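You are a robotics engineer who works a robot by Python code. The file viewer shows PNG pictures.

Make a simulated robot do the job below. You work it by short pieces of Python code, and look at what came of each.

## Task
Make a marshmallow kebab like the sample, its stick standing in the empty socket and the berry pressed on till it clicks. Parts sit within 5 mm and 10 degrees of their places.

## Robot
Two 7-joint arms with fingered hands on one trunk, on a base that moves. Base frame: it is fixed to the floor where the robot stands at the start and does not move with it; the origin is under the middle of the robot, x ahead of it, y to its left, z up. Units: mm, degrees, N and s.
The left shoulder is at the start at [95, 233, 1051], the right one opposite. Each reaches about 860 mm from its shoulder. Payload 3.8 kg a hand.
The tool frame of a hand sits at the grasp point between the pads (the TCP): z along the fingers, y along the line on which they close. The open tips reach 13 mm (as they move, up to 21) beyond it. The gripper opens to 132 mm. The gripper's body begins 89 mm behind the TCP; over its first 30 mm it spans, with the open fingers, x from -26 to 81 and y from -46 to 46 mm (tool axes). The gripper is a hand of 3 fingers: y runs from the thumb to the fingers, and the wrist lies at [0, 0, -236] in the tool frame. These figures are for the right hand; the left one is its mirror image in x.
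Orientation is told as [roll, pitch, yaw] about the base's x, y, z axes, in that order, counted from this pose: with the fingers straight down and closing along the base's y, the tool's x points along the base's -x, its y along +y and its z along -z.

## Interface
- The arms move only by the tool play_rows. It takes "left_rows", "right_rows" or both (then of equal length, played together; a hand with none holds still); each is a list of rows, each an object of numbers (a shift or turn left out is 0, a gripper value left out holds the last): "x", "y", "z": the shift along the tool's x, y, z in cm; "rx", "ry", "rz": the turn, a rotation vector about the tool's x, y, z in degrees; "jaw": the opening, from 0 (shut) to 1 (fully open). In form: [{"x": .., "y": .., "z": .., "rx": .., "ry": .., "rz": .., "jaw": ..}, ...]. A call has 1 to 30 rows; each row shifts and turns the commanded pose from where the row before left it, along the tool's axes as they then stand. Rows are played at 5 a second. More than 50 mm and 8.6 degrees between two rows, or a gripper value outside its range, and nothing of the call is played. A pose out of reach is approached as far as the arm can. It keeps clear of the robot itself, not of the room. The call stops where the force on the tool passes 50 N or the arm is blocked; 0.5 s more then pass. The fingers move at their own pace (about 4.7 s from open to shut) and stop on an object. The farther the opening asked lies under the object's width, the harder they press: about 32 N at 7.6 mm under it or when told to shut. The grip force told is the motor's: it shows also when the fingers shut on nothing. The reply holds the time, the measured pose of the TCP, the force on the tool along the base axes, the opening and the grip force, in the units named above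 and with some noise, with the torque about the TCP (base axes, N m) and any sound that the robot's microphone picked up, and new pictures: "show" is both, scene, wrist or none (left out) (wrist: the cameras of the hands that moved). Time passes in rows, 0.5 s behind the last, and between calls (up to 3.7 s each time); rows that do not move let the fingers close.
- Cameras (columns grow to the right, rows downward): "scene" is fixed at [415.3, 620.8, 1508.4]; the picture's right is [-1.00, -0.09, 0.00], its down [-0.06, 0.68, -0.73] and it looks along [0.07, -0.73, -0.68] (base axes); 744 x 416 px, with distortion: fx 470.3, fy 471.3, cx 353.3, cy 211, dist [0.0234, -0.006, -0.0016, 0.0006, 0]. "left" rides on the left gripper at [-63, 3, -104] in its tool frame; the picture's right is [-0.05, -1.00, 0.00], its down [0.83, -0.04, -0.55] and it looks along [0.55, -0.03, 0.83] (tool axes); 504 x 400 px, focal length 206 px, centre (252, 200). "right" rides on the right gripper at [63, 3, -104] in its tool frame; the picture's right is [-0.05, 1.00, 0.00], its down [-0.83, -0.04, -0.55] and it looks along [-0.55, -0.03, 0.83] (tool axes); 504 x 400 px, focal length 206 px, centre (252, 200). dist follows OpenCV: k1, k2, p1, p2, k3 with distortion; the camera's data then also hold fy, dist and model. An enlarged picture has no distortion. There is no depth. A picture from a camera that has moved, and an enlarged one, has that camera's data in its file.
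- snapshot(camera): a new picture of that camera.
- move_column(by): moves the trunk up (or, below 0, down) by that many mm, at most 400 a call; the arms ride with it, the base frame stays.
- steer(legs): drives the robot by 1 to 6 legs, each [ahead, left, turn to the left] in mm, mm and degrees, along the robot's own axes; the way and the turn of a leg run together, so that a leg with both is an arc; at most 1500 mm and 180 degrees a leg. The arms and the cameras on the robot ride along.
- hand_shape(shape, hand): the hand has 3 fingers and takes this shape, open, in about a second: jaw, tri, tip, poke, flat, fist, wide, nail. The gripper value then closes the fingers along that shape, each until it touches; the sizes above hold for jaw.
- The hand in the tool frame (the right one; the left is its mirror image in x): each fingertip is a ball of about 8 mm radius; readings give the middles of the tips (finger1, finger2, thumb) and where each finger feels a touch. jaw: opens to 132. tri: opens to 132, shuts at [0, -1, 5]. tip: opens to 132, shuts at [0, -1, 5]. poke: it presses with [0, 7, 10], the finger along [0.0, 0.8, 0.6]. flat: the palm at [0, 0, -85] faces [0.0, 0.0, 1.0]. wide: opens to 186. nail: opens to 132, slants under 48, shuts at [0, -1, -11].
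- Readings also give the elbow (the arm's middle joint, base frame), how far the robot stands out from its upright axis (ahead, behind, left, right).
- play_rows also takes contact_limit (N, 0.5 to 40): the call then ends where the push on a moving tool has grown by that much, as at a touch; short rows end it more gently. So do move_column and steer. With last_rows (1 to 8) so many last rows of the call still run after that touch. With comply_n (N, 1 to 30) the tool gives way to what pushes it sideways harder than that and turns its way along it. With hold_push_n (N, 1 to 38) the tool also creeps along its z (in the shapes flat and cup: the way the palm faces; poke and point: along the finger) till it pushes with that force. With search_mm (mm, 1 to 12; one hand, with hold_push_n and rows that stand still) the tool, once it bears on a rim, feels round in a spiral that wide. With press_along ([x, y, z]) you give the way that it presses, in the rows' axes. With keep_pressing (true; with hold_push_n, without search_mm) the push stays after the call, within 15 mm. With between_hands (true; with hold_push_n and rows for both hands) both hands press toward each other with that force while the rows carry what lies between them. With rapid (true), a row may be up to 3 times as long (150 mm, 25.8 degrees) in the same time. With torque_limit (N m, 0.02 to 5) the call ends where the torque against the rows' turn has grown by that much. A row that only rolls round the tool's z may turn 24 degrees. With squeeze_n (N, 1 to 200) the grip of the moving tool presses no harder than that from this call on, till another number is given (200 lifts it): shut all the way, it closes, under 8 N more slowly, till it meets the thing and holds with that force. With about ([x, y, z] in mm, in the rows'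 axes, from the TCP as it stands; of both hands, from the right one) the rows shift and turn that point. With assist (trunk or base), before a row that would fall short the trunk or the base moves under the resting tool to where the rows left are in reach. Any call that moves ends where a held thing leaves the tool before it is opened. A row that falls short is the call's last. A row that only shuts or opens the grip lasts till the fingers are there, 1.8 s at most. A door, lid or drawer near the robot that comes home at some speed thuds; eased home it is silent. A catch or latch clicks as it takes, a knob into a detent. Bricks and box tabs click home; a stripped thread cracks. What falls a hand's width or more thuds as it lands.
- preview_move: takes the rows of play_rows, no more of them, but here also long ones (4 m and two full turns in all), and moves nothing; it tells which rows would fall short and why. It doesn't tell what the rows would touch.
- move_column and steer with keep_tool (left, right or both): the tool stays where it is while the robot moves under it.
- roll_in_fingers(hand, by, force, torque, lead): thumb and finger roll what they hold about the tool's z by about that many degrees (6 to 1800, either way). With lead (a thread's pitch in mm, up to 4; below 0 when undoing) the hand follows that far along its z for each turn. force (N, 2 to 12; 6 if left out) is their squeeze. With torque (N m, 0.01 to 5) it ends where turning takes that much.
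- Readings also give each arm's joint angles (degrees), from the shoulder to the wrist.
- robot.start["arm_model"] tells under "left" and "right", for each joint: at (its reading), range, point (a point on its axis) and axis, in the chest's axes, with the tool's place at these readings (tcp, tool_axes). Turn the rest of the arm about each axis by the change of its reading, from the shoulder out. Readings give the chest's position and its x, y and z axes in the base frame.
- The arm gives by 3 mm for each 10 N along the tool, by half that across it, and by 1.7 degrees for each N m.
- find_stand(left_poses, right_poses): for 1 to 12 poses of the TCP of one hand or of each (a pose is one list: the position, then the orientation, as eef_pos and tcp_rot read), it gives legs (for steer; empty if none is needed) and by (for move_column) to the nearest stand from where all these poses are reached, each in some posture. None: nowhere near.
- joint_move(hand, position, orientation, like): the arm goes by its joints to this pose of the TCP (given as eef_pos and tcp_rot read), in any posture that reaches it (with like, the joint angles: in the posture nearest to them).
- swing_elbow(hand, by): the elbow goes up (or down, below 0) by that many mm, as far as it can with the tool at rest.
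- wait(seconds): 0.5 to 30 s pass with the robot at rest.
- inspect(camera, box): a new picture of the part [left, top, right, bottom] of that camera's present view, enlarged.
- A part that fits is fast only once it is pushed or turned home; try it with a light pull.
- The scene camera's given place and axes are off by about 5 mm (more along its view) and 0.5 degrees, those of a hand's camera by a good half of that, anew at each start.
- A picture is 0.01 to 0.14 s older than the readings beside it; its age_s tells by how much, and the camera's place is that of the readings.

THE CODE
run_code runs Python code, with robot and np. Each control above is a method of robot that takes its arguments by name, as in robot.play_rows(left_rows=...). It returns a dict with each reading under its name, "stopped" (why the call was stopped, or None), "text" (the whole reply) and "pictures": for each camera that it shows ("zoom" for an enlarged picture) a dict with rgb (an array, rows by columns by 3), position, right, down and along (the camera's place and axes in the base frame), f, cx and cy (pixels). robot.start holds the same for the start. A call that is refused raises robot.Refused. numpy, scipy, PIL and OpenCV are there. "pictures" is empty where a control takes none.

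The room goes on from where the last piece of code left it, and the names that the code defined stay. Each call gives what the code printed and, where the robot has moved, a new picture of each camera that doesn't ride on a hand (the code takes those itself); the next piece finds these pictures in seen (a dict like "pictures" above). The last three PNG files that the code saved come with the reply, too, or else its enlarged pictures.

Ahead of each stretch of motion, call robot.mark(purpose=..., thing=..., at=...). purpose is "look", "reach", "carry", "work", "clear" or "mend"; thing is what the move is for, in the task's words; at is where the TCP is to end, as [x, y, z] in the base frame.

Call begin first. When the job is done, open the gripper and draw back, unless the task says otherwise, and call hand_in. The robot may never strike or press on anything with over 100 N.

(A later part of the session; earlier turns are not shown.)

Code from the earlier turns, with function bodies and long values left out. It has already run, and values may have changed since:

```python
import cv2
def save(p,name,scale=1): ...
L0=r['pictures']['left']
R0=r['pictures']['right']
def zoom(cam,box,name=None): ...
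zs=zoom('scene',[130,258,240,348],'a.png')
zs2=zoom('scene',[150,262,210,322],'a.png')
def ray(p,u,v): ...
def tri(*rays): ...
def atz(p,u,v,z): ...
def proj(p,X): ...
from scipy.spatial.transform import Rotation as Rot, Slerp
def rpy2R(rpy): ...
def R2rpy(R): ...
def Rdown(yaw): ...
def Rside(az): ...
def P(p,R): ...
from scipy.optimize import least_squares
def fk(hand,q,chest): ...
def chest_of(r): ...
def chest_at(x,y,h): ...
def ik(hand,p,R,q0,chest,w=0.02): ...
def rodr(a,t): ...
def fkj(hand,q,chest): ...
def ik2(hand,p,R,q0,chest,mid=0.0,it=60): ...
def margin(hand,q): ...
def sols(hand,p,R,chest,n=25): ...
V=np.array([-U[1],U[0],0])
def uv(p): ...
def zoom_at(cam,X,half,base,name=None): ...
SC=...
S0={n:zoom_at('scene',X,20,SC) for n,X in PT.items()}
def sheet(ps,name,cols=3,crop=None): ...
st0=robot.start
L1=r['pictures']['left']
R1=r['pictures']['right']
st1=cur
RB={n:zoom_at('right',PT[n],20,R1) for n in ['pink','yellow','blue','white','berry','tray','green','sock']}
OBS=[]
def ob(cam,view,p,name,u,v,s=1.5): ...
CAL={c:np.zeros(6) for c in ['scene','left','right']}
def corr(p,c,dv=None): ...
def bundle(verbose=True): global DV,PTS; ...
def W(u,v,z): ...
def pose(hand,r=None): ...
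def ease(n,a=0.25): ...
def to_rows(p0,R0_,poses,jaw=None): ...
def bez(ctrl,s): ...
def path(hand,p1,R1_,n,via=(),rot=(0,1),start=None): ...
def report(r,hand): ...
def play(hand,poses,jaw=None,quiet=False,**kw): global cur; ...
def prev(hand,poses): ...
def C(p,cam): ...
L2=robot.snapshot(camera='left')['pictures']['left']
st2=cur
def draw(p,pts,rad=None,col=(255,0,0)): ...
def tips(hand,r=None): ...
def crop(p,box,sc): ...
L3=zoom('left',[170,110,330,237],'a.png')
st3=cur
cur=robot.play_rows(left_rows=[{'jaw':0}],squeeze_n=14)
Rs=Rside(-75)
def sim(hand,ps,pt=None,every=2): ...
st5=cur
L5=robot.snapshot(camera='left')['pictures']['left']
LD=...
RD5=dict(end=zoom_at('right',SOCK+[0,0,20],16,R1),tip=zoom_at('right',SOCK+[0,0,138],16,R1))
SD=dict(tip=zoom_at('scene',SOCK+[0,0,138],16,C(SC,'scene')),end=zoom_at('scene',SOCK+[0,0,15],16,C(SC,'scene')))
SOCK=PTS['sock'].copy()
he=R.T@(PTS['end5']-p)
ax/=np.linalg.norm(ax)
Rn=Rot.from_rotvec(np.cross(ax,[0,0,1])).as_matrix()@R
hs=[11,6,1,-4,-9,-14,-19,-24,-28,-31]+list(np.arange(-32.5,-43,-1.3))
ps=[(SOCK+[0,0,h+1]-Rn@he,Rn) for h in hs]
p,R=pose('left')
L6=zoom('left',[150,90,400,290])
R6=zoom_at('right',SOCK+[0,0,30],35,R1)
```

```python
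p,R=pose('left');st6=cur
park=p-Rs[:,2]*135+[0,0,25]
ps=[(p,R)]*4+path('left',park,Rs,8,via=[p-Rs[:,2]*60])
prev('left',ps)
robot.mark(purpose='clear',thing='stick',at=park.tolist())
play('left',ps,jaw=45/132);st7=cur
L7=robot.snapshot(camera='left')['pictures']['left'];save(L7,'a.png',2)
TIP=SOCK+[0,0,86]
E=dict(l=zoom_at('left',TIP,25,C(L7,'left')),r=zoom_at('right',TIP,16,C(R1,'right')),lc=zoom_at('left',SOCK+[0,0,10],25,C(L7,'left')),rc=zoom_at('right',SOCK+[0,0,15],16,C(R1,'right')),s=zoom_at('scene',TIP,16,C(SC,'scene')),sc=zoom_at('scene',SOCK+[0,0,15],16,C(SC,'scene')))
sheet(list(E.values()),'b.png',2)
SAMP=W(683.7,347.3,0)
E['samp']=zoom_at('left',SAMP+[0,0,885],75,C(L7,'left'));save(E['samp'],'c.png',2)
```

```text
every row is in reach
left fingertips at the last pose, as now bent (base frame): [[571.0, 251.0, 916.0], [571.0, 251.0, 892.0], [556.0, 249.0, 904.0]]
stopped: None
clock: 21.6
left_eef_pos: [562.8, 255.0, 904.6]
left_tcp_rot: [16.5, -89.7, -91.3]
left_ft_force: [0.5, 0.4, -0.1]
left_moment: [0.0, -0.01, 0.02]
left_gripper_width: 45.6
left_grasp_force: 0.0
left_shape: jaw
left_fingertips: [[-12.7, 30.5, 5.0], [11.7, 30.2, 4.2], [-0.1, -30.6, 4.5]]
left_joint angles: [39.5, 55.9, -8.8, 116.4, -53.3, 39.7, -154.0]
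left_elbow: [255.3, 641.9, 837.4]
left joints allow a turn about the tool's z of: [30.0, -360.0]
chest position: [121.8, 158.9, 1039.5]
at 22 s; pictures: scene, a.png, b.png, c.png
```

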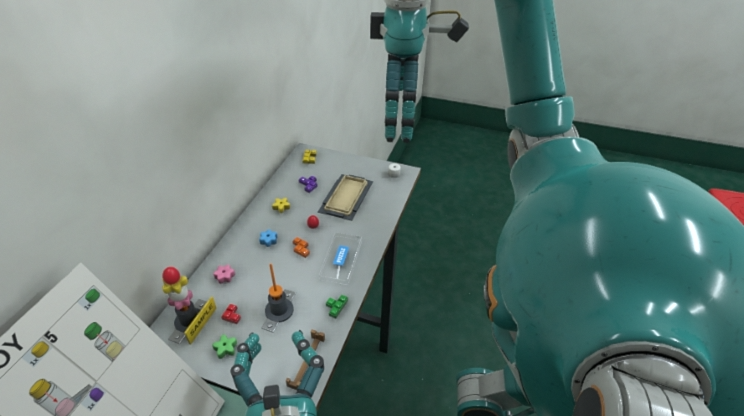

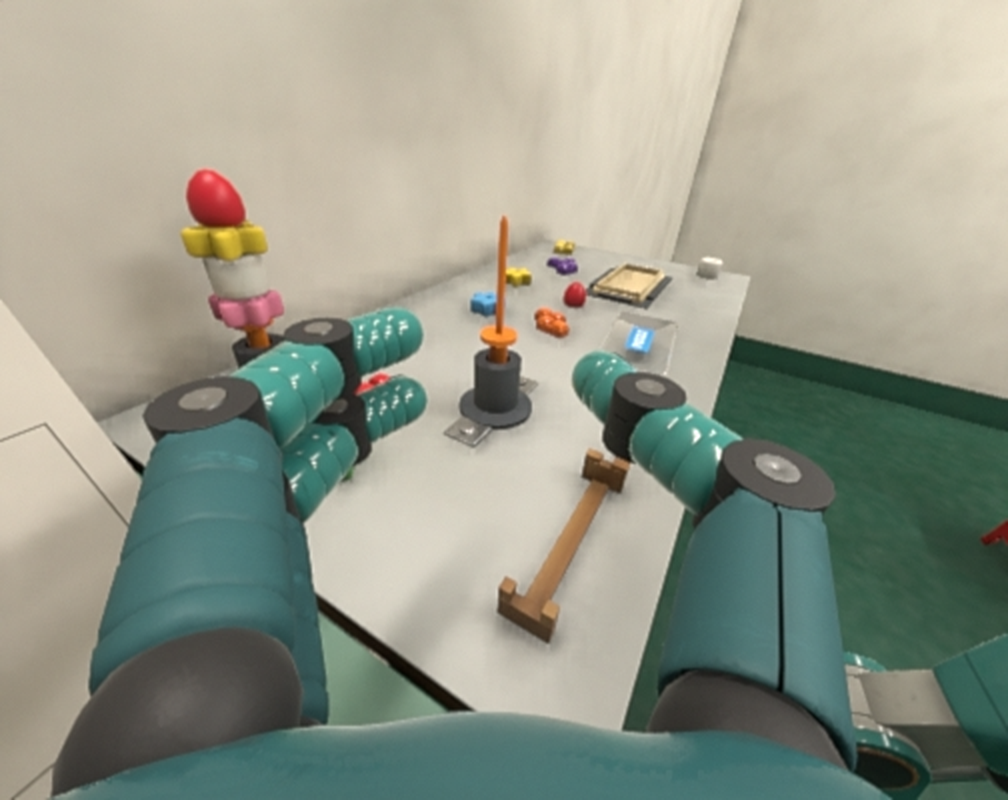

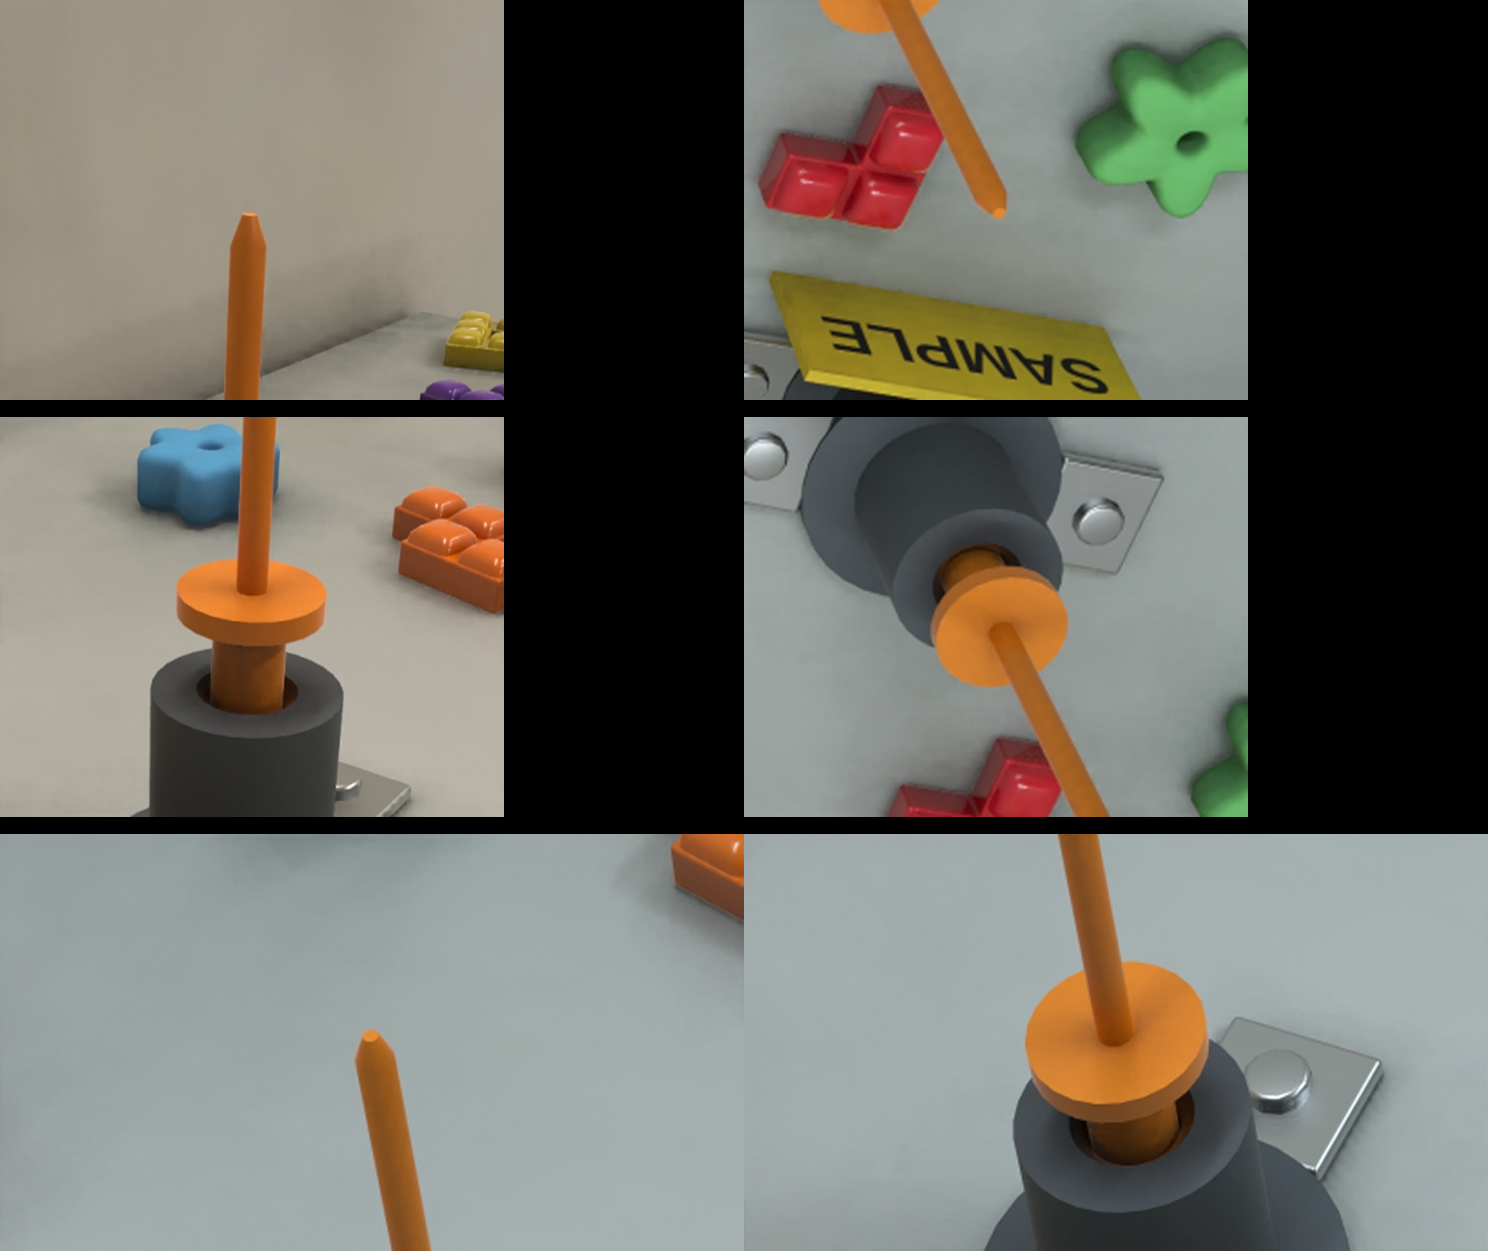

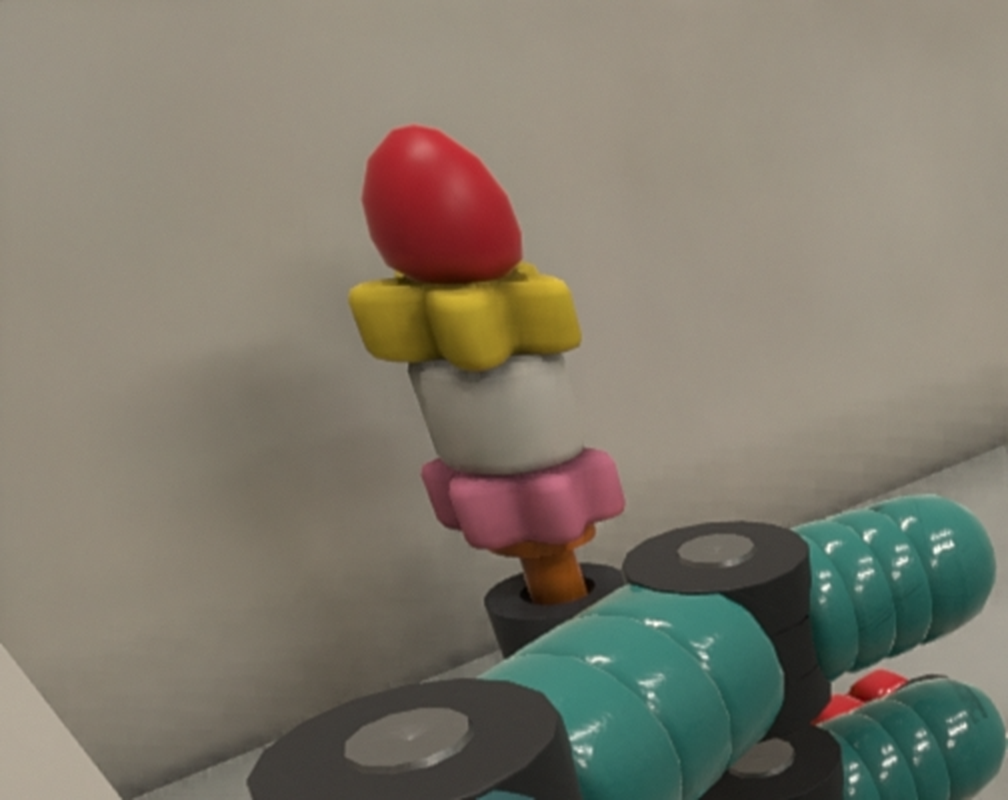

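```python
ob('left','l7',E['l'],'tip7',249,215);ob('right','r5',E['r'],'tip7',255,213);ob('scene','s',E['s'],'tip7',371,202)
ob('left','l7',E['lc'],'col7',251.5,173.5);ob('right','r5',E['rc'],'col7',257.5,214);ob('scene','s',E['sc'],'col7',372,200)
ob('left','l7',E['lc'],'sock',247,273);ob('left','l7',E['lc'],'blue',211,29)
bundle(False);print(CAL);print({n:PTS[n] for n in ['tip7','col7','sock','pink','white','yellow','sscr']})
def rect(p,c,ex,ey,hw,hh,s=8,grid=10):
    c=np.array(c,float);a,b=np.meshgrid((np.arange(2*hw*s)+.5)/s-hw,hh-(np.arange(2*hh*s)+.5)/s)
    X=c+a[...,None]*np.array(ex)+b[...,None]*np.array(ey)-p['position'];d=X@p['along']
    mu=(p['cx']+p['f']*(X@p['right'])/d-.5).astype(np.float32);mv=(p['cy']+p['f']*(X@p['down'])/d-.5).astype(np.float32)
    im=cv2.remap(np.asarray(p['rgb']).astype(np.uint8),mu,mv,cv2.INTER_CUBIC)
    if grid:
        ov=im.copy()
        for g in range(-200,200,grid):
            col=(0,255,255) if g==0 else (0,0,0)
            cv2.line(ov,(int((g+hw)*s),0),(int((g+hw)*s),2*hh*s),col,1);cv2.line(ov,(0,int((hh-g)*s)),(2*hw*s,int((hh-g)*s)),col,1)
        im=cv2.addWeighted(im,.65,ov,.35,0)
    return dict(rgb=im)
def top(p,cam,c,h=30,**k): return rect(C(p,cam),c,[1,0,0],[0,1,0],h,h,**k)
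def side(p,cam,c,hw=30,hh=70,s=6,**k):
    q=C(p,cam);d=np.array(c)-q['position'];d[2]=0;d/=np.linalg.norm(d);return rect(q,c,np.cross(d,[0,0,1]),[0,0,1],hw,hh,s,**k)
SAMP=PTS['sscr']+V*36;SAMP[2]=0;print(SAMP)
E['mine']=zoom_at('left',[596,123,885],75,C(L7,'left'))
E['berry']=zoom_at('left',[568,-101,815],15,C(L7,'left'));E['white']=zoom_at('left',PTS['white']-[0,0,10],15,C(L7,'left'))
sheet([side(E['samp'],'left',SAMP+[0,0,890]),side(E['mine'],'left',[*PTS['sock'][:2],890]),side(RB['sample'],'right',SAMP+[0,0,890])],'a.png',3)
sheet([top(S0['pink'],'scene',PTS['pink']),top(RB['pink'],'right',PTS['pink']),top(S0['yellow'],'scene',PTS['yellow']),top(RB['yellow'],'right',PTS['yellow']),top(zs2,'scene',SAMP+[0,0,874]),top(RB['sample'],'right',SAMP+[0,0,874]),top(zs2,'scene',SAMP+[0,0,912]),top(RB['sample'],'right',SAMP+[0,0,912])],'b.png',4)
sheet([E['berry'],E['white']],'c.png',2)
```

```text
{'scene': array([ 3.4,  1.8, -1.5,  0.6, -0.1,  0.6]), 'left': array([ 1.7,  0.5, -1.9,  0.2,  0.1, -0. ]), 'right': array([-0.9,  2.2, -1.8, -0.2, -0.1,  0.2])}
{'tip7': array([597.7, 122.4, 927.8]), 'col7': array([597.6, 122.6, 858.1]), 'sock': array([597.5, 122.6, 840.4]), 'pink': array([719.,  53., 816.]), 'white': array([ 399.5, -297. ,  824.1]), 'yellow': array([ 650. , -155.5,  814.9]), 'sscr': array([742.5, 123.2, 805.7])}
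[751.8 158.    0. ]
at 22 s; pictures: a.png, b.png, c.png
```

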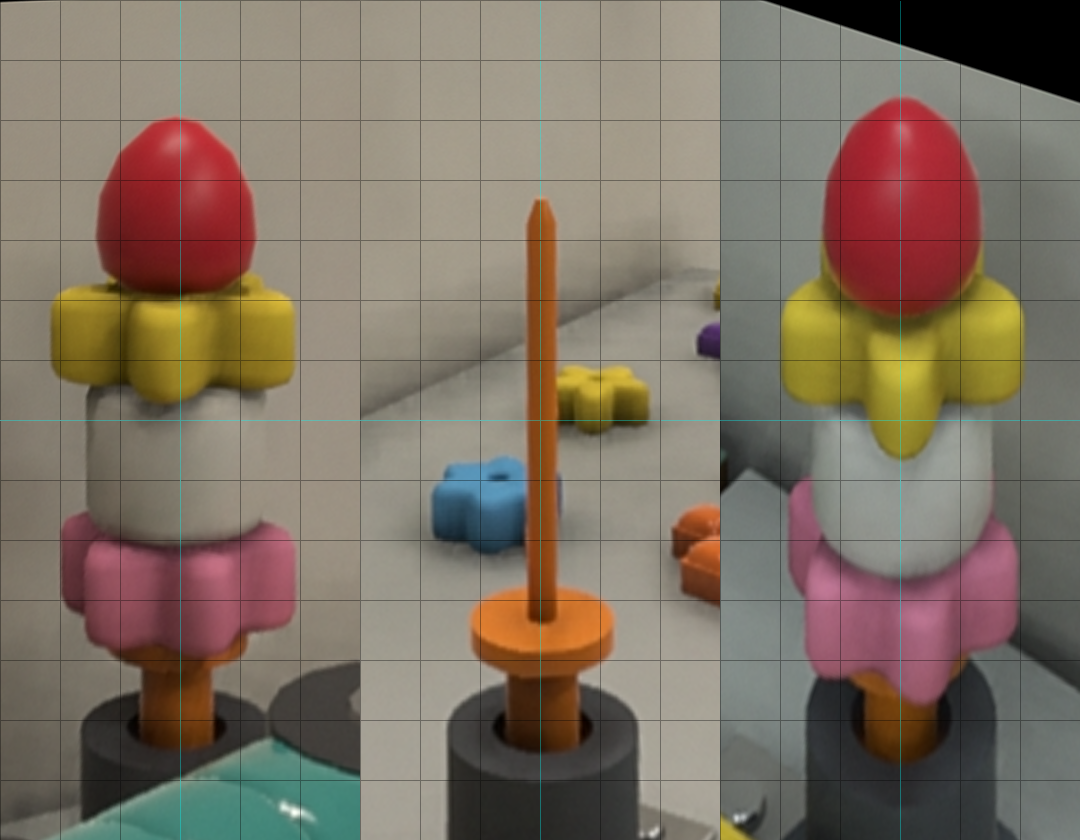

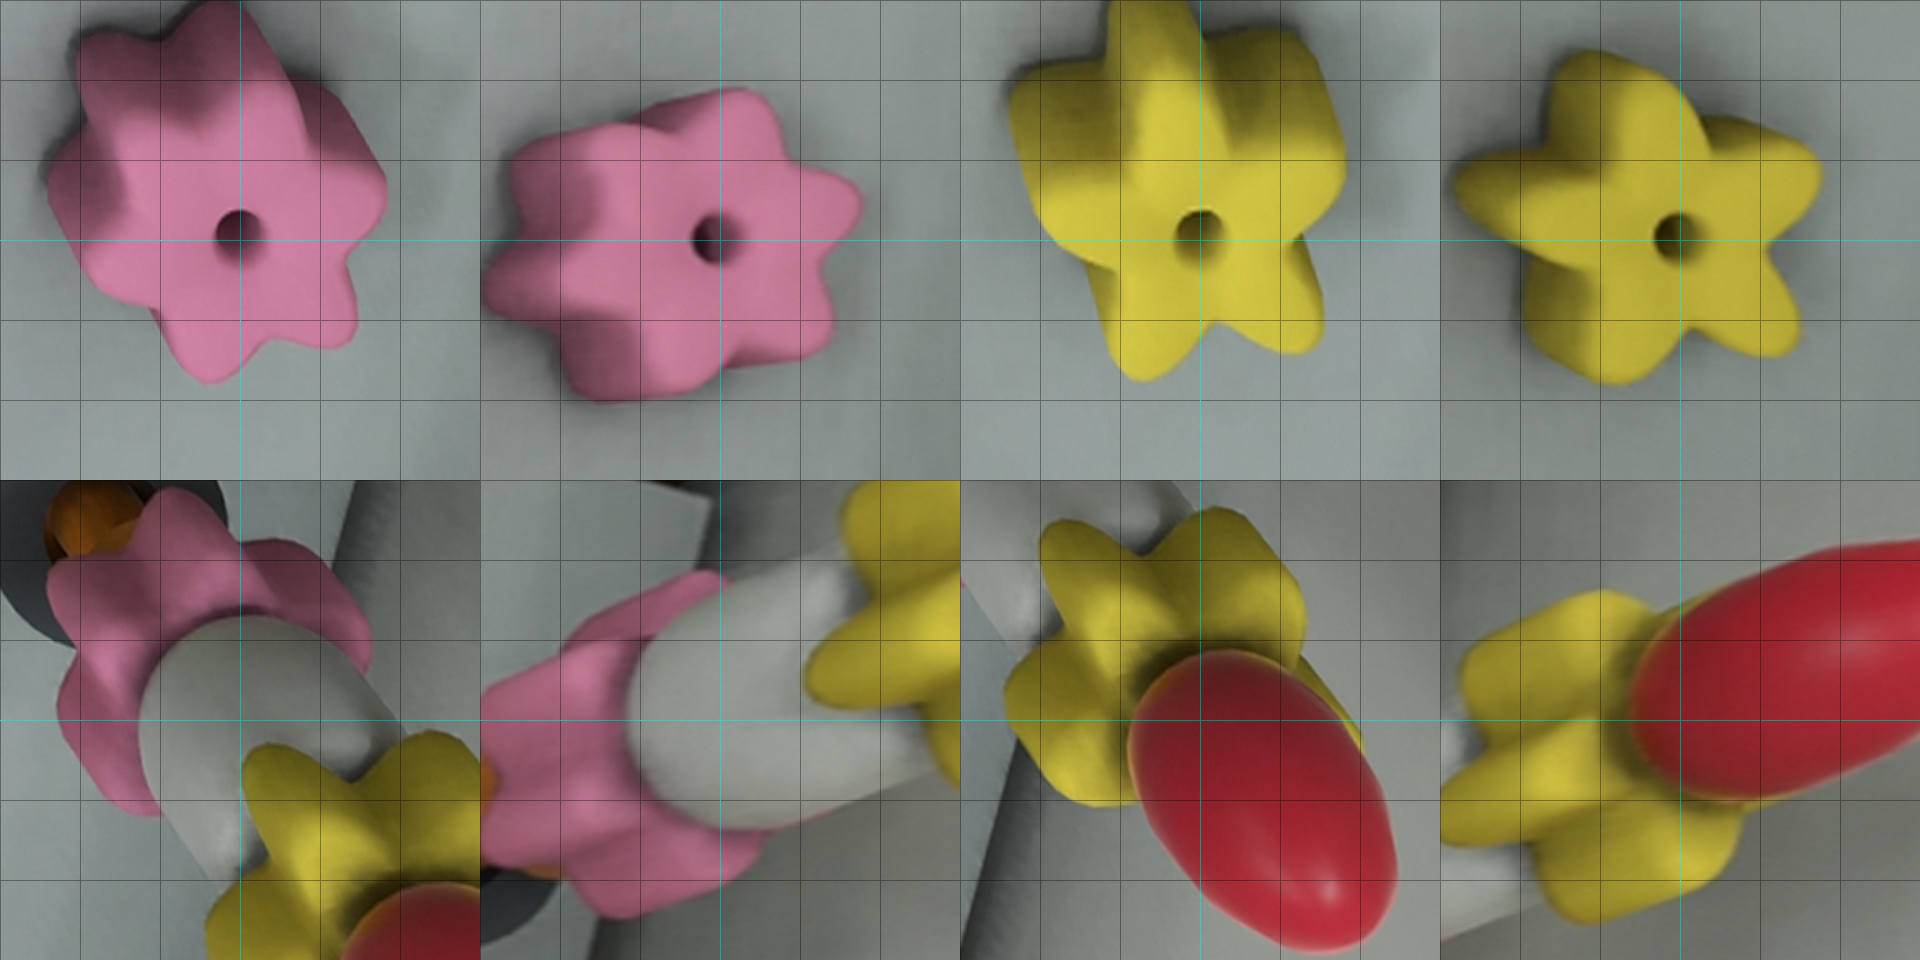

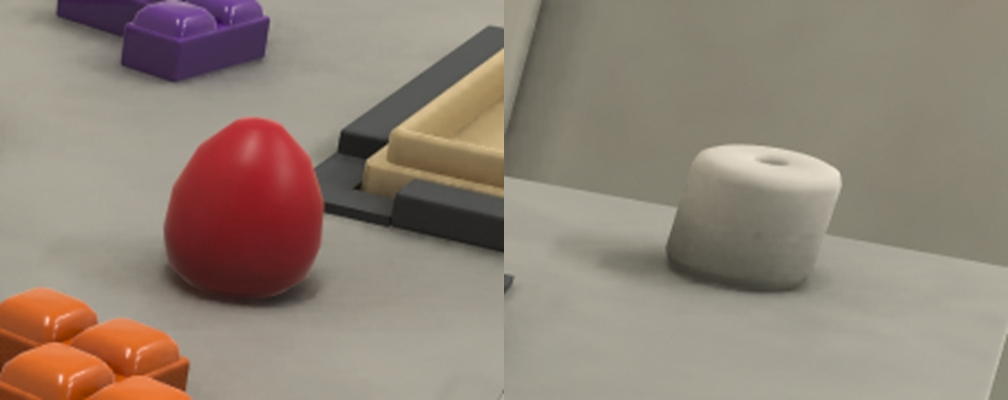

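```python
print('wall foot',uv(atz(C(R0,'right'),0,94,0)),uv(atz(C(R0,'right'),150,127,0)),'skirt top',uv(atz(C(R0,'right'),0,106,100)),uv(atz(C(R0,'right'),176,141.5,100)))
print('back edge',uv(atz(C(zs,'scene'),205,322,800)),uv(atz(C(zs,'scene'),455,0,800)))
p,R=pose('left');q=C(L7,'left')
for n,(u,v,x) in dict(fmid=(200,398,-24),fmid_out=(146,415,-24),fdist=(318,328,-22),tmid=(776,467,-13),tout=(833,490,-13)).items():
    o,d=ray(q,u/2,v/2);o=R.T@(o-p);d=R.T@d;print(n,o+d*(x-o[0])/d[0])
pre=PTS['pink']+[0,0,55]
p0=pose('right')[0]
ps=path('right',pre,Rdown(15.5),18,via=[pre+[-20,-10,110]])
prev('right',ps);sim('right',ps)
ch=chest_of(cur)
for o in sols('right',pre,Rdown(15.5),ch): print('     ',o[0],round(o[1]),o[2])
```

```text
wall foot [  727.  -1412.3     0. ] [ 742.3 -623.5   -0. ] skirt top [  755.2 -1333.3   100. ] [ 760.1 -442.5  100. ]
back edge [745.7 383.3 800. ] [749.  209.7 800. ]
fmid [-24.   48.5 -50.3]
fmid_out [-24.   53.4 -55.4]
fdist [-22.   42.3 -17.2]
tmid [-13.  -52.4 -49. ]
tout [-13.  -59.6 -54.5]
right hand would fall short: row 6, 7, 8, 9, 10, 11, 12, 13, 14, 15 (row 6: joint 2 at its end (1 is at the shoulder); short by 18.0 mm and 1.0 degrees; another posture of the arm reaches the last pose; with assist the robot looks for a place from which the rows are in reach)
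right fingertips at the last pose, as now bent (base frame): [[688.0, 120.0, 866.0], [711.0, 127.0, 866.0], [739.0, -20.0, 867.0]]
1 [ 19.1 147.   52.9 100.3 -30.5 100.  144.5] 0.0 elbow [ 288.8 -172.6 1295.6] tcp [ 402.3   94.  1137.6] 
3 [  6.4 147.   62.1  97.4 -37.1  99.2 144.2] 0.0 elbow [ 325.  -158.9 1281.3] tcp [ 435.8  110.5 1116.9] 
5 [-23.  147.   91.3  92.8 -53.6 104.3 147.4] 6.0 elbow [ 390.9 -142.7 1228.6] tcp [ 485.4  135.  1084.3] 
7 [-34.7 147.   98.2  88.9 -62.7 101.5 143.1] 36.7 elbow [ 399.4 -142.3 1217.7] tcp [ 533.7  159.1 1049.7] 
9 [-40.9 147.   98.2  85.5 -68.2  95.6 137.9] 68.9 elbow [ 412.5 -142.2 1198.3] tcp [ 580.2  182.6 1012.2] 
11 [-46.7 147.   98.2  82.7 -73.3  89.3 133.7] 103.4 elbow [ 423.  -143.2 1178.8] tcp [623.6 204.9 970.6] 
13 [-52.5 147.   98.2  80.8 -78.1  82.9 130.6] 138.0 elbow [ 431.4 -145.3 1158.8] tcp [660.7 224.8 922.4] 
15 [-56.6 147.   98.2  80.5 -81.3  78.8 129.3] 157.8 elbow [ 436.1 -147.3 1144.7] tcp [677.8 235.  884.7] 
17 [-58.1 147.   98.2  80.7 -82.4  77.5 129.1] 162.9 elbow [ 437.5 -148.1 1139.8] tcp [680.8 237.3 871. ] 
      [128.6  43.1 -91.7  59.5 -72.6  86.6 117.1] 28 [ 480.8 -127.8 1116.2]
      [123.7  42.8 -81.1  59.5  99.3 -91.5 -61.7] 24 [ 484.1 -131.8 1094.7]
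      [135.4 -12.9 106.6  59.4  87.9  95.3  56.4] 10 [ 428.3  117.1 1078.8]
at 22 s; pictures: scene
```

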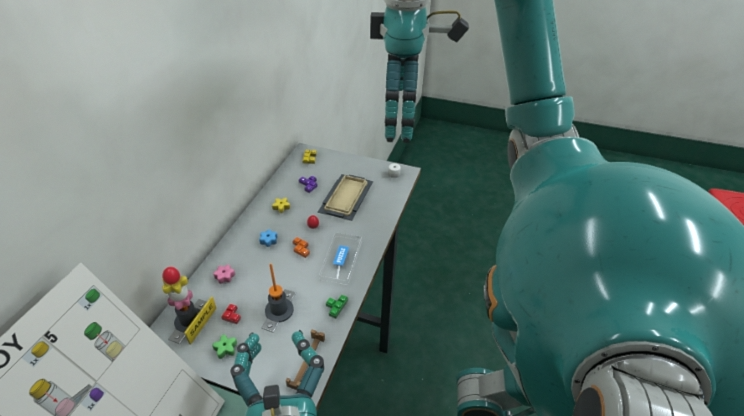

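```python
q0=np.array(cur['right_joint angles'])
for tg,like in [([650,25,1000],[135,55,-88,75,-60,88,125]),([650,25,1000],[120,55,-60,75,-70,100,125]),([690,40,950],[125,48,-80,65,-70,90,120])]:
    q1,e,pts=ik2('right',np.array(tg,float),Rdown(15.5),np.array(like,float),ch);print(tg,q1,round(e,1),pts[3])
    for s in np.linspace(0,1,9):
        t,Rt,pts,_=fkj('right',q0+(q1-q0)*s,ch);print('   ',uv(t),R2rpy(Rt),'wrist',uv(pts[5]),'elbow',uv(pts[3]))
```

```text
[650, 25, 1000] [141.9  56.1 -90.8  75.9 -65.3  96.2 124.2] 0.0 [ 439.  -182.3 1191.9]
    [ 391.8   88.  1145.7] [ 0.1 -0.1 -0. ] wrist [ 391.5   87.7 1382.1] elbow [ 281.3 -177.  1296.9]
    [ 444.    16.6 1169.3] [ 11.5  -5.3 -10.9] wrist [ 425.8  -32.1 1399.8] elbow [ 265.3 -242.5 1260.6]
    [ 489.2  -43.  1159. ] [ 22.9  -5.  -17.8] wrist [ 465.7 -133.9 1375.9] elbow [ 272.3 -288.4 1208. ]
    [ 533.3  -67.  1121.4] [ 31.4  -1.5 -19.2] wrist [ 518.9 -189.5 1323.1] elbow [ 302.9 -307.5 1153.2]
    [ 573.3  -45.5 1074. ] [ 35.8   2.4 -15.4] wrist [ 580.2 -183.7 1265.6] elbow [ 350.8 -297.3 1111. ]
    [ 601.2   12.9 1032.5] [35.2  4.8 -8.1] wrist [ 633.4 -120.5 1225. ] elbow [ 404.5 -260.  1092.4]
    [ 612.7   86.3 1004.4] [29.1  5.   0.6] wrist [ 660.9  -19.5 1210.2] elbow [ 450.2 -202.1 1102.2]
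    [614.8 151.2 991.6] [17.2  3.3  8.8] wrist [ 655.    92.5 1217. ] elbow [ 475.2 -133.  1138.1]
    [ 621.4  192.4 1000. ] [-0.  -0.  15.5] wrist [ 621.3  192.4 1236.4] elbow [ 471.2  -62.4 1191.9]
[650, 25, 1000] [128.2  53.8 -66.5  75.8 -79.1 108.3 128.2] 0.0 [ 460.2 -183.9 1137.5]
    [ 391.8   88.  1145.7] [ 0.1 -0.1 -0. ] wrist [ 391.5   87.7 1382.1] elbow [ 281.3 -177.  1296.9]
    [ 443.4   14.5 1170.4] [  9.8  -6.1 -10.2] wrist [ 422.   -27.6 1402. ] elbow [ 268.6 -241.5 1260. ]
    [ 487.4  -49.6 1161.8] [ 19.5  -6.7 -17.4] wrist [ 458.  -127.2 1383.2] elbow [ 276.3 -287.  1207.4]
    [ 530.3  -82.1 1125.6] [ 26.8  -3.9 -19.8] wrist [ 507.  -186.9 1336.2] elbow [ 305.1 -307.2 1151.2]
    [ 571.3  -72.  1077.7] [ 30.5  -0.1 -17.3] wrist [ 565.9 -191.8 1281.3] elbow [ 350.4 -299.3 1104.1]
    [ 603.9  -22.8 1034.4] [ 30.1   2.6 -10.9] wrist [ 621.6 -140.5 1238.6] elbow [ 403.  -264.4 1076.4]
    [ 621.7   49.9 1005.6] [25.1  3.5 -2.3] wrist [ 656.3  -45.2 1219.2] elbow [ 451.4 -207.3 1073.7]
    [625.1 126.6 993.8] [15.1  2.5  6.9] wrist [ 657.    73.1 1221.8] elbow [ 484.  -135.8 1095.9]
    [ 621.4  192.4 1000. ] [ 0.  -0.  15.5] wrist [ 621.3  192.4 1236.4] elbow [ 492.1  -58.6 1137.5]
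[690, 40, 950] [131.9  49.1 -82.9  66.6 -74.3  96.6 121.3] 0.0 [ 467.4 -155.3 1144.2]
    [ 391.8   88.  1145.7] [ 0.1 -0.1 -0. ] wrist [ 391.5   87.7 1382.1] elbow [ 281.3 -177.  1296.9]
    [ 452.2   13.9 1170.8] [ 12.4  -5.8 -11.3] wrist [ 432.1  -38.1 1400.5] elbow [ 269.5 -244.2 1257.2]
    [ 505.3  -51.4 1157.8] [ 24.1  -5.5 -19.1] wrist [ 477.6 -146.  1372.6] elbow [ 279.7 -290.2 1200.9]
    [ 556.3  -80.3 1112.3] [ 32.5  -1.7 -21.5] wrist [ 536.1 -205.7 1311.7] elbow [ 312.4 -307.9 1141.5]
    [ 602.5  -59.8 1053.4] [ 36.5   2.8 -18.5] wrist [ 603.  -200.6 1243.2] elbow [ 361.7 -294.4 1093.5]
    [635.1   2.7 999.9] [ 35.6   5.6 -11.5] wrist [ 662.  -133.5 1191.2] elbow [ 416.7 -252.  1067.8]
    [649.3  84.8 962.3] [29.4  5.9 -2.6] wrist [ 694.9  -23.9 1167.2] elbow [ 464.1 -187.3 1069.8]
    [651.5 161.3 943.8] [17.4  3.9  6.7] wrist [ 691.8  101.1 1168.8] elbow [ 491.8 -109.6 1097.8]
    [656.1 217.2 950. ] [-0.  -0.  15.5] wrist [ 656.1  217.2 1186.4] elbow [ 491.7  -29.  1144.2]
at 22 s; pictures: none, as the robot has not moved
```

```python
robot.mark(purpose='reach',thing='pink marshmallow',at=(PTS['pink']+[0,0,-1]).tolist())
cur=robot.joint_move(hand='right',position=[650,25,1000],orientation=[0,0,15.5],like=[141.9,56.1,-90.8,75.9,-65.3,96.2,124.2]);report(cur,'right')
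ok=cur['stopped'] is None and np.linalg.norm(pose('right')[0]-[650,25,1000])<10
pre=PTS['pink']+[0,0,50]
ps=path('right',pre,Rdown(15.5),12,via=[pre+[0,0,70]])
t=robot.preview_move(right_rows=to_rows(*pose('right'),ps))['text'];print(t)
if ok and 'every row' in t:
    play('right',ps,jaw=56/132);st8=cur
    R8=robot.snapshot(camera='right')['pictures']['right'];save(R8,'a.png',2)
```

```text
stopped: None
clock: 26.6
right_eef_pos: [651.0, 23.8, 1000.9]
right_tcp_rot: [0.2, 0.1, 15.5]
right_ft_force: [0.4, 0.1, 0.1]
right_moment: [0.01, 0.03, 0.03]
right_gripper_width: 132.2
right_grasp_force: 0.1
right_shape: jaw
right_fingertips: [[11.8, 74.0, 4.9], [-12.0, 74.3, 4.6], [-0.1, -75.3, 3.9]]
right_joint angles: [140.5, 56.1, -88.8, 75.7, -66.3, 97.2, 124.3]
right_elbow: [441.6, -182.7, 1189.3]
chest position: [122.2, 159.1, 1040.1]
every row is in reach
right fingertips at the last pose, as now bent (base frame): [[687.0, 122.0, 860.0], [710.0, 129.0, 860.0], [738.0, -18.0, 862.0]]
stopped: None
clock: 29.3
right_eef_pos: [718.8, 54.6, 864.3]
right_tcp_rot: [-0.3, -0.1, 15.5]
right_ft_force: [-0.2, -1.2, -0.4]
right_moment: [0.0, 0.0, 0.0]
right_gripper_width: 56.2
right_grasp_force: 0.0
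right_shape: jaw
right_fingertips: [[11.6, 35.3, 5.3], [-12.8, 35.3, 4.5], [0.7, -37.7, 5.2]]
right_joint angles: [128.0, 43.0, -91.7, 60.2, -73.3, 86.0, 117.7]
right_elbow: [479.9, -131.1, 1116.1]
right joints allow a turn about the tool's z of: [60.0, -290.0]
chest position: [122.2, 159.2, 1040.1]
at 29 s; pictures: scene, a.png
```

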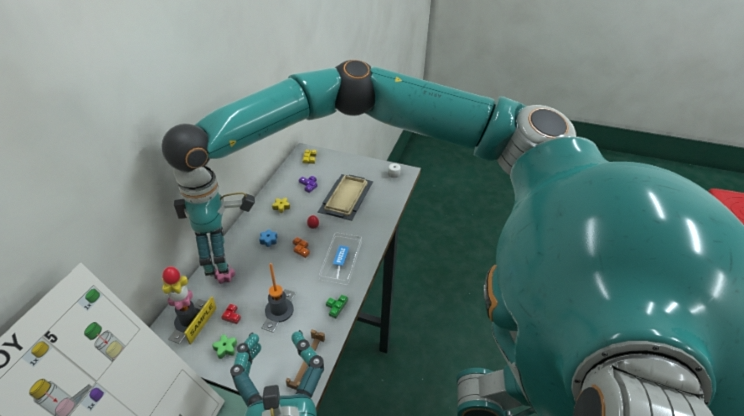

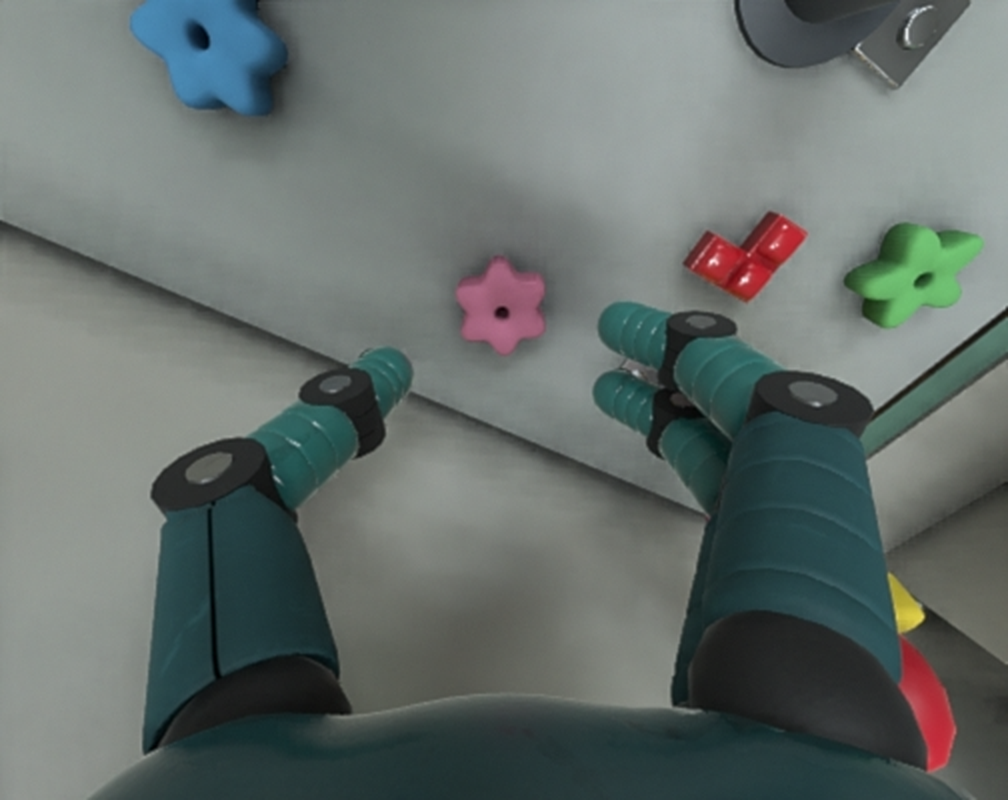

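```python
G={n:zoom_at('right',PTS[n],30,C(R8,'right')) for n in ['pink','green','blue']}
G['fing']=zoom('right',[165,120,335,255])
sheet([G['pink'],G['green'],G['blue']],'a.png',3)
save(draw(C(G['fing'],'right'),tips('right'),8),'b.png',2)
G['l']=zoom_at('left',pose('right')[0],30,C(L7,'left'));G['s']=zoom_at('scene',pose('right')[0],30,C(SC,'scene'))
sheet([draw(C(G['l'],'left'),tips('right'),8),draw(C(G['s'],'scene'),tips('right'),8),top(G['pink'],'right',PTS['pink'])],'c.png',3)
```

```text
at 29 s; pictures: a.png, b.png
```

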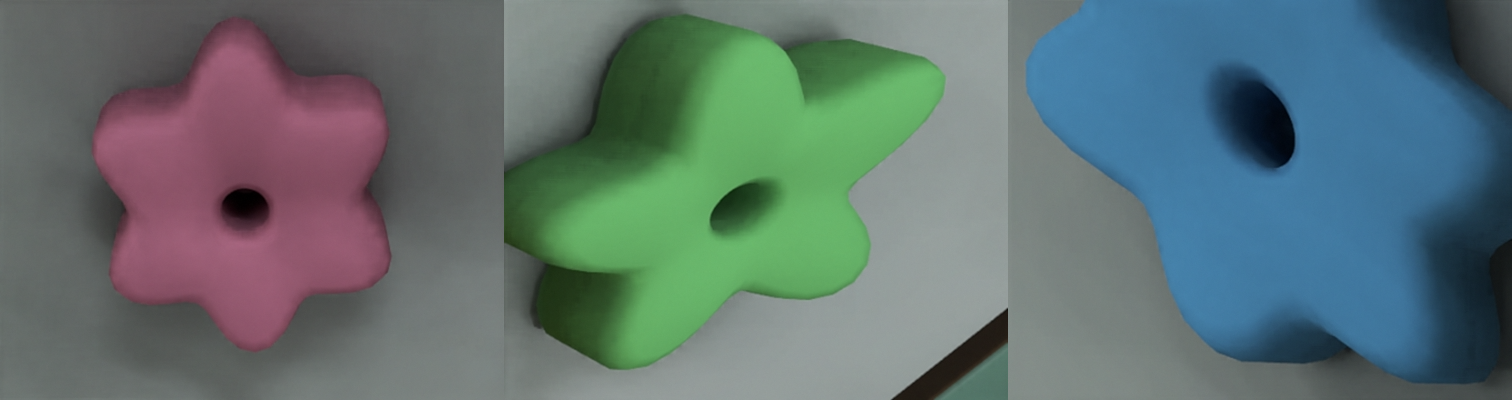

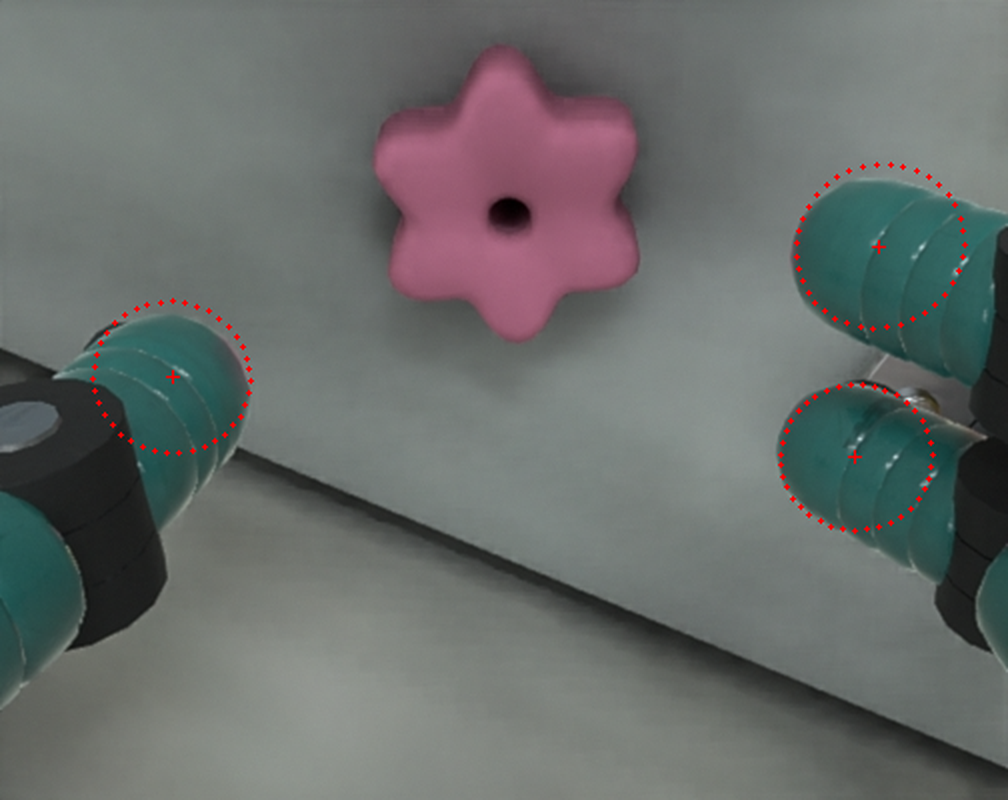

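```python
ob('right','r8',G['pink'],'pink',245.5,210,2);ob('right','r8',G['green'],'green',242,208,4);ob('right','r8',G['blue'],'blue',245,118,5)
import inspect as _i
VP=np.array([.4,.4,.4,.08,.08,.08])
def bundle(show=()):
    global PTS,DV
    names=sorted({o[3] for o in OBS});names=[n for n in names if len({o[1] for o in OBS if o[3]==n})>1]
    obs=[o for o in OBS if o[3] in names];views=sorted({o[1] for o in obs if o[0]!='scene'});cams=['scene','left','right']
    X0=np.array([tri(*[ray(C(o[2],o[0]),o[4],o[5]) for o in obs if o[3]==n])[0] for n in names]);nv=len(views)
    ci=np.array([cams.index(o[0]) for o in obs]);vi=np.array([views.index(o[1]) if o[1] in views else nv for o in obs]);ni=np.array([names.index(o[3]) for o in obs])
    Rc=np.array([np.column_stack([o[2]['right'],o[2]['down'],o[2]['along']]) for o in obs]);pc=np.array([o[2]['position'] for o in obs])
    K=np.array([[o[2]['f'],o[2]['cx'],o[2]['cy'],o[4],o[5],o[6]] for o in obs])
    def res(x):
        c=x[:18].reshape(3,6);dv=x[18:18+6*nv].reshape(-1,6);X=x[18+6*nv:].reshape(-1,3)
        cc=c[ci]+np.vstack([dv,np.zeros(6)])[vi]
        d=np.einsum('nji,nj->ni',Rc,X[ni]-pc)-cc[:,:3];d=Rot.from_rotvec(-np.radians(cc[:,3:])).apply(d)
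        e=(K[:,1:3]+K[:,:1]*d[:,:2]/d[:,2:]-K[:,3:5])/K[:,5:]
        return np.r_[e.ravel(),c[0]/[4,4,7,.4,.4,.4],(c[1:]/[2,2,3,.25,.25,.25]).ravel(),(dv/VP).ravel()]
    s=least_squares(res,np.r_[np.zeros(18+6*nv),X0.ravel()],method='lm')
    sd=np.sqrt(np.diag(np.linalg.inv(s.jac.T@s.jac)))
    for i,k in enumerate(cams):CAL[k]=s.x[6*i:6*i+6];print(k,np.round(CAL[k],2).tolist(),np.round(sd[6*i:6*i+6],2).tolist())
    DV={w:s.x[18+6*i:24+6*i] for i,w in enumerate(views)};PTS={n:s.x[18+6*nv+3*i:21+6*nv+3*i] for i,n in enumerate(names)}
    for n in show:i=names.index(n);print(n,PTS[n],sd[18+6*nv+3*i:21+6*nv+3*i])
    e=s.fun[:2*len(obs)].reshape(-1,2);print('rms',round(np.sqrt((e**2).mean()),2),[(o[1],o[3],ee) for o,ee in zip(obs,e) if np.abs(ee).max()>2])
bundle(['pink','tip7','col7','sock','yellow','white','tray','tray2','tc','blue','green'])
print({k:np.round(v,2).tolist() for k,v in DV.items()})
p,R=pose('right');print('pink in tool',R.T@(PTS['pink']-p), R.T@(R8['position']-p))
for h,s_,pic in [('right',st0,R0),('right',st1,R1),('right',st8,R8),('left',st0,L0),('left',st1,L1),('left',st2,L2),('left',st3,L3),('left',st5,L5),('left',st7,L7)]:
    p,R=pose(h,s_);print(h,R.T@(pic['position']-p))
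sheet([draw(C(G['l'],'left'),tips('right'),8),draw(C(G['s'],'scene'),tips('right'),8),top(G['pink'],'right',PTS['pink']),draw(C(G['fing'],'right'),tips('right'),8)],'c.png',2)
```

```text
scene [3.51, 2.17, -2.0, 0.65, -0.08, 0.64] [1.29, 1.72, 1.31, 0.11, 0.08, 0.09]
left [1.61, 0.38, -1.8, 0.21, 0.07, -0.01] [0.57, 0.46, 0.39, 0.11, 0.08, 0.09]
right [-0.54, 1.44, -2.31, -0.25, -0.15, 0.2] [0.73, 0.68, 0.63, 0.09, 0.08, 0.1]
pink [719.2  52.8 815.8] [0.6 0.5 0.7]
tip7 [597.8 122.5 927.8] [0.5 0.5 0.4]
col7 [597.7 122.6 858.1] [0.5 0.4 0.5]
sock [597.6 122.7 840.3] [0.5 0.4 0.4]
yellow [ 650.  -155.9  814.8] [0.7 0.7 0.9]
white [ 399.2 -297.4  823.7] [0.7 0.8 1.1]
tray [ 487.2 -124.   801.5] [0.5 0.6 0.8]
tray2 [ 566.4 -145.7  801.5] [0.6 0.6 0.9]
tc [509.4 312.6 799.5] [0.6 0.7 1.1]
blue [655.6 -50.3 815.8] [0.6 0.6 0.6]
green [671.6 207.6 814.8] [0.6 0.4 0.5]
rms 0.48 []
{'l0': [0.1, 0.03, -0.07, 0.01, 0.03, 0.02], 'l1': [-0.03, -0.09, 0.06, 0.01, 0.01, -0.02], 'l2': [0.31, 0.21, 0.0, -0.02, -0.0, 0.03], 'l3': [-0.13, -0.19, -0.03, 0.02, -0.01, -0.0], 'l5': [-0.06, 0.67, 0.14, -0.1, 0.02, -0.03], 'l7': [-0.13, -0.61, -0.14, 0.11, -0.03, 0.0], 'r0': [-0.09, -0.14, 0.05, 0.08, -0.02, -0.01], 'r1': [-0.08, -0.02, 0.02, -0.03, -0.0, -0.02], 'r5': [-0.02, 0.34, -0.06, -0.09, -0.0, 0.04], 'r8': [0.17, -0.13, -0.05, 0.01, 0.01, 0.01]}
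pink in tool [ 0.2 -1.6 48.5] [  62.9    3.1 -105. ]
right [  61.8    3.8 -105. ]
right [  61.8    3.9 -103.1]
right [  62.9    3.1 -105. ]
left [ -60.4    3.2 -104.5]
left [ -62.2    3.4 -104.9]
left [ -62.4    3.8 -104.3]
left [ -62.8    3.5 -103.8]
left [ -63.2    2.4 -102.2]
left [ -62.5    3.  -104.3]
at 29 s; pictures: c.png
```

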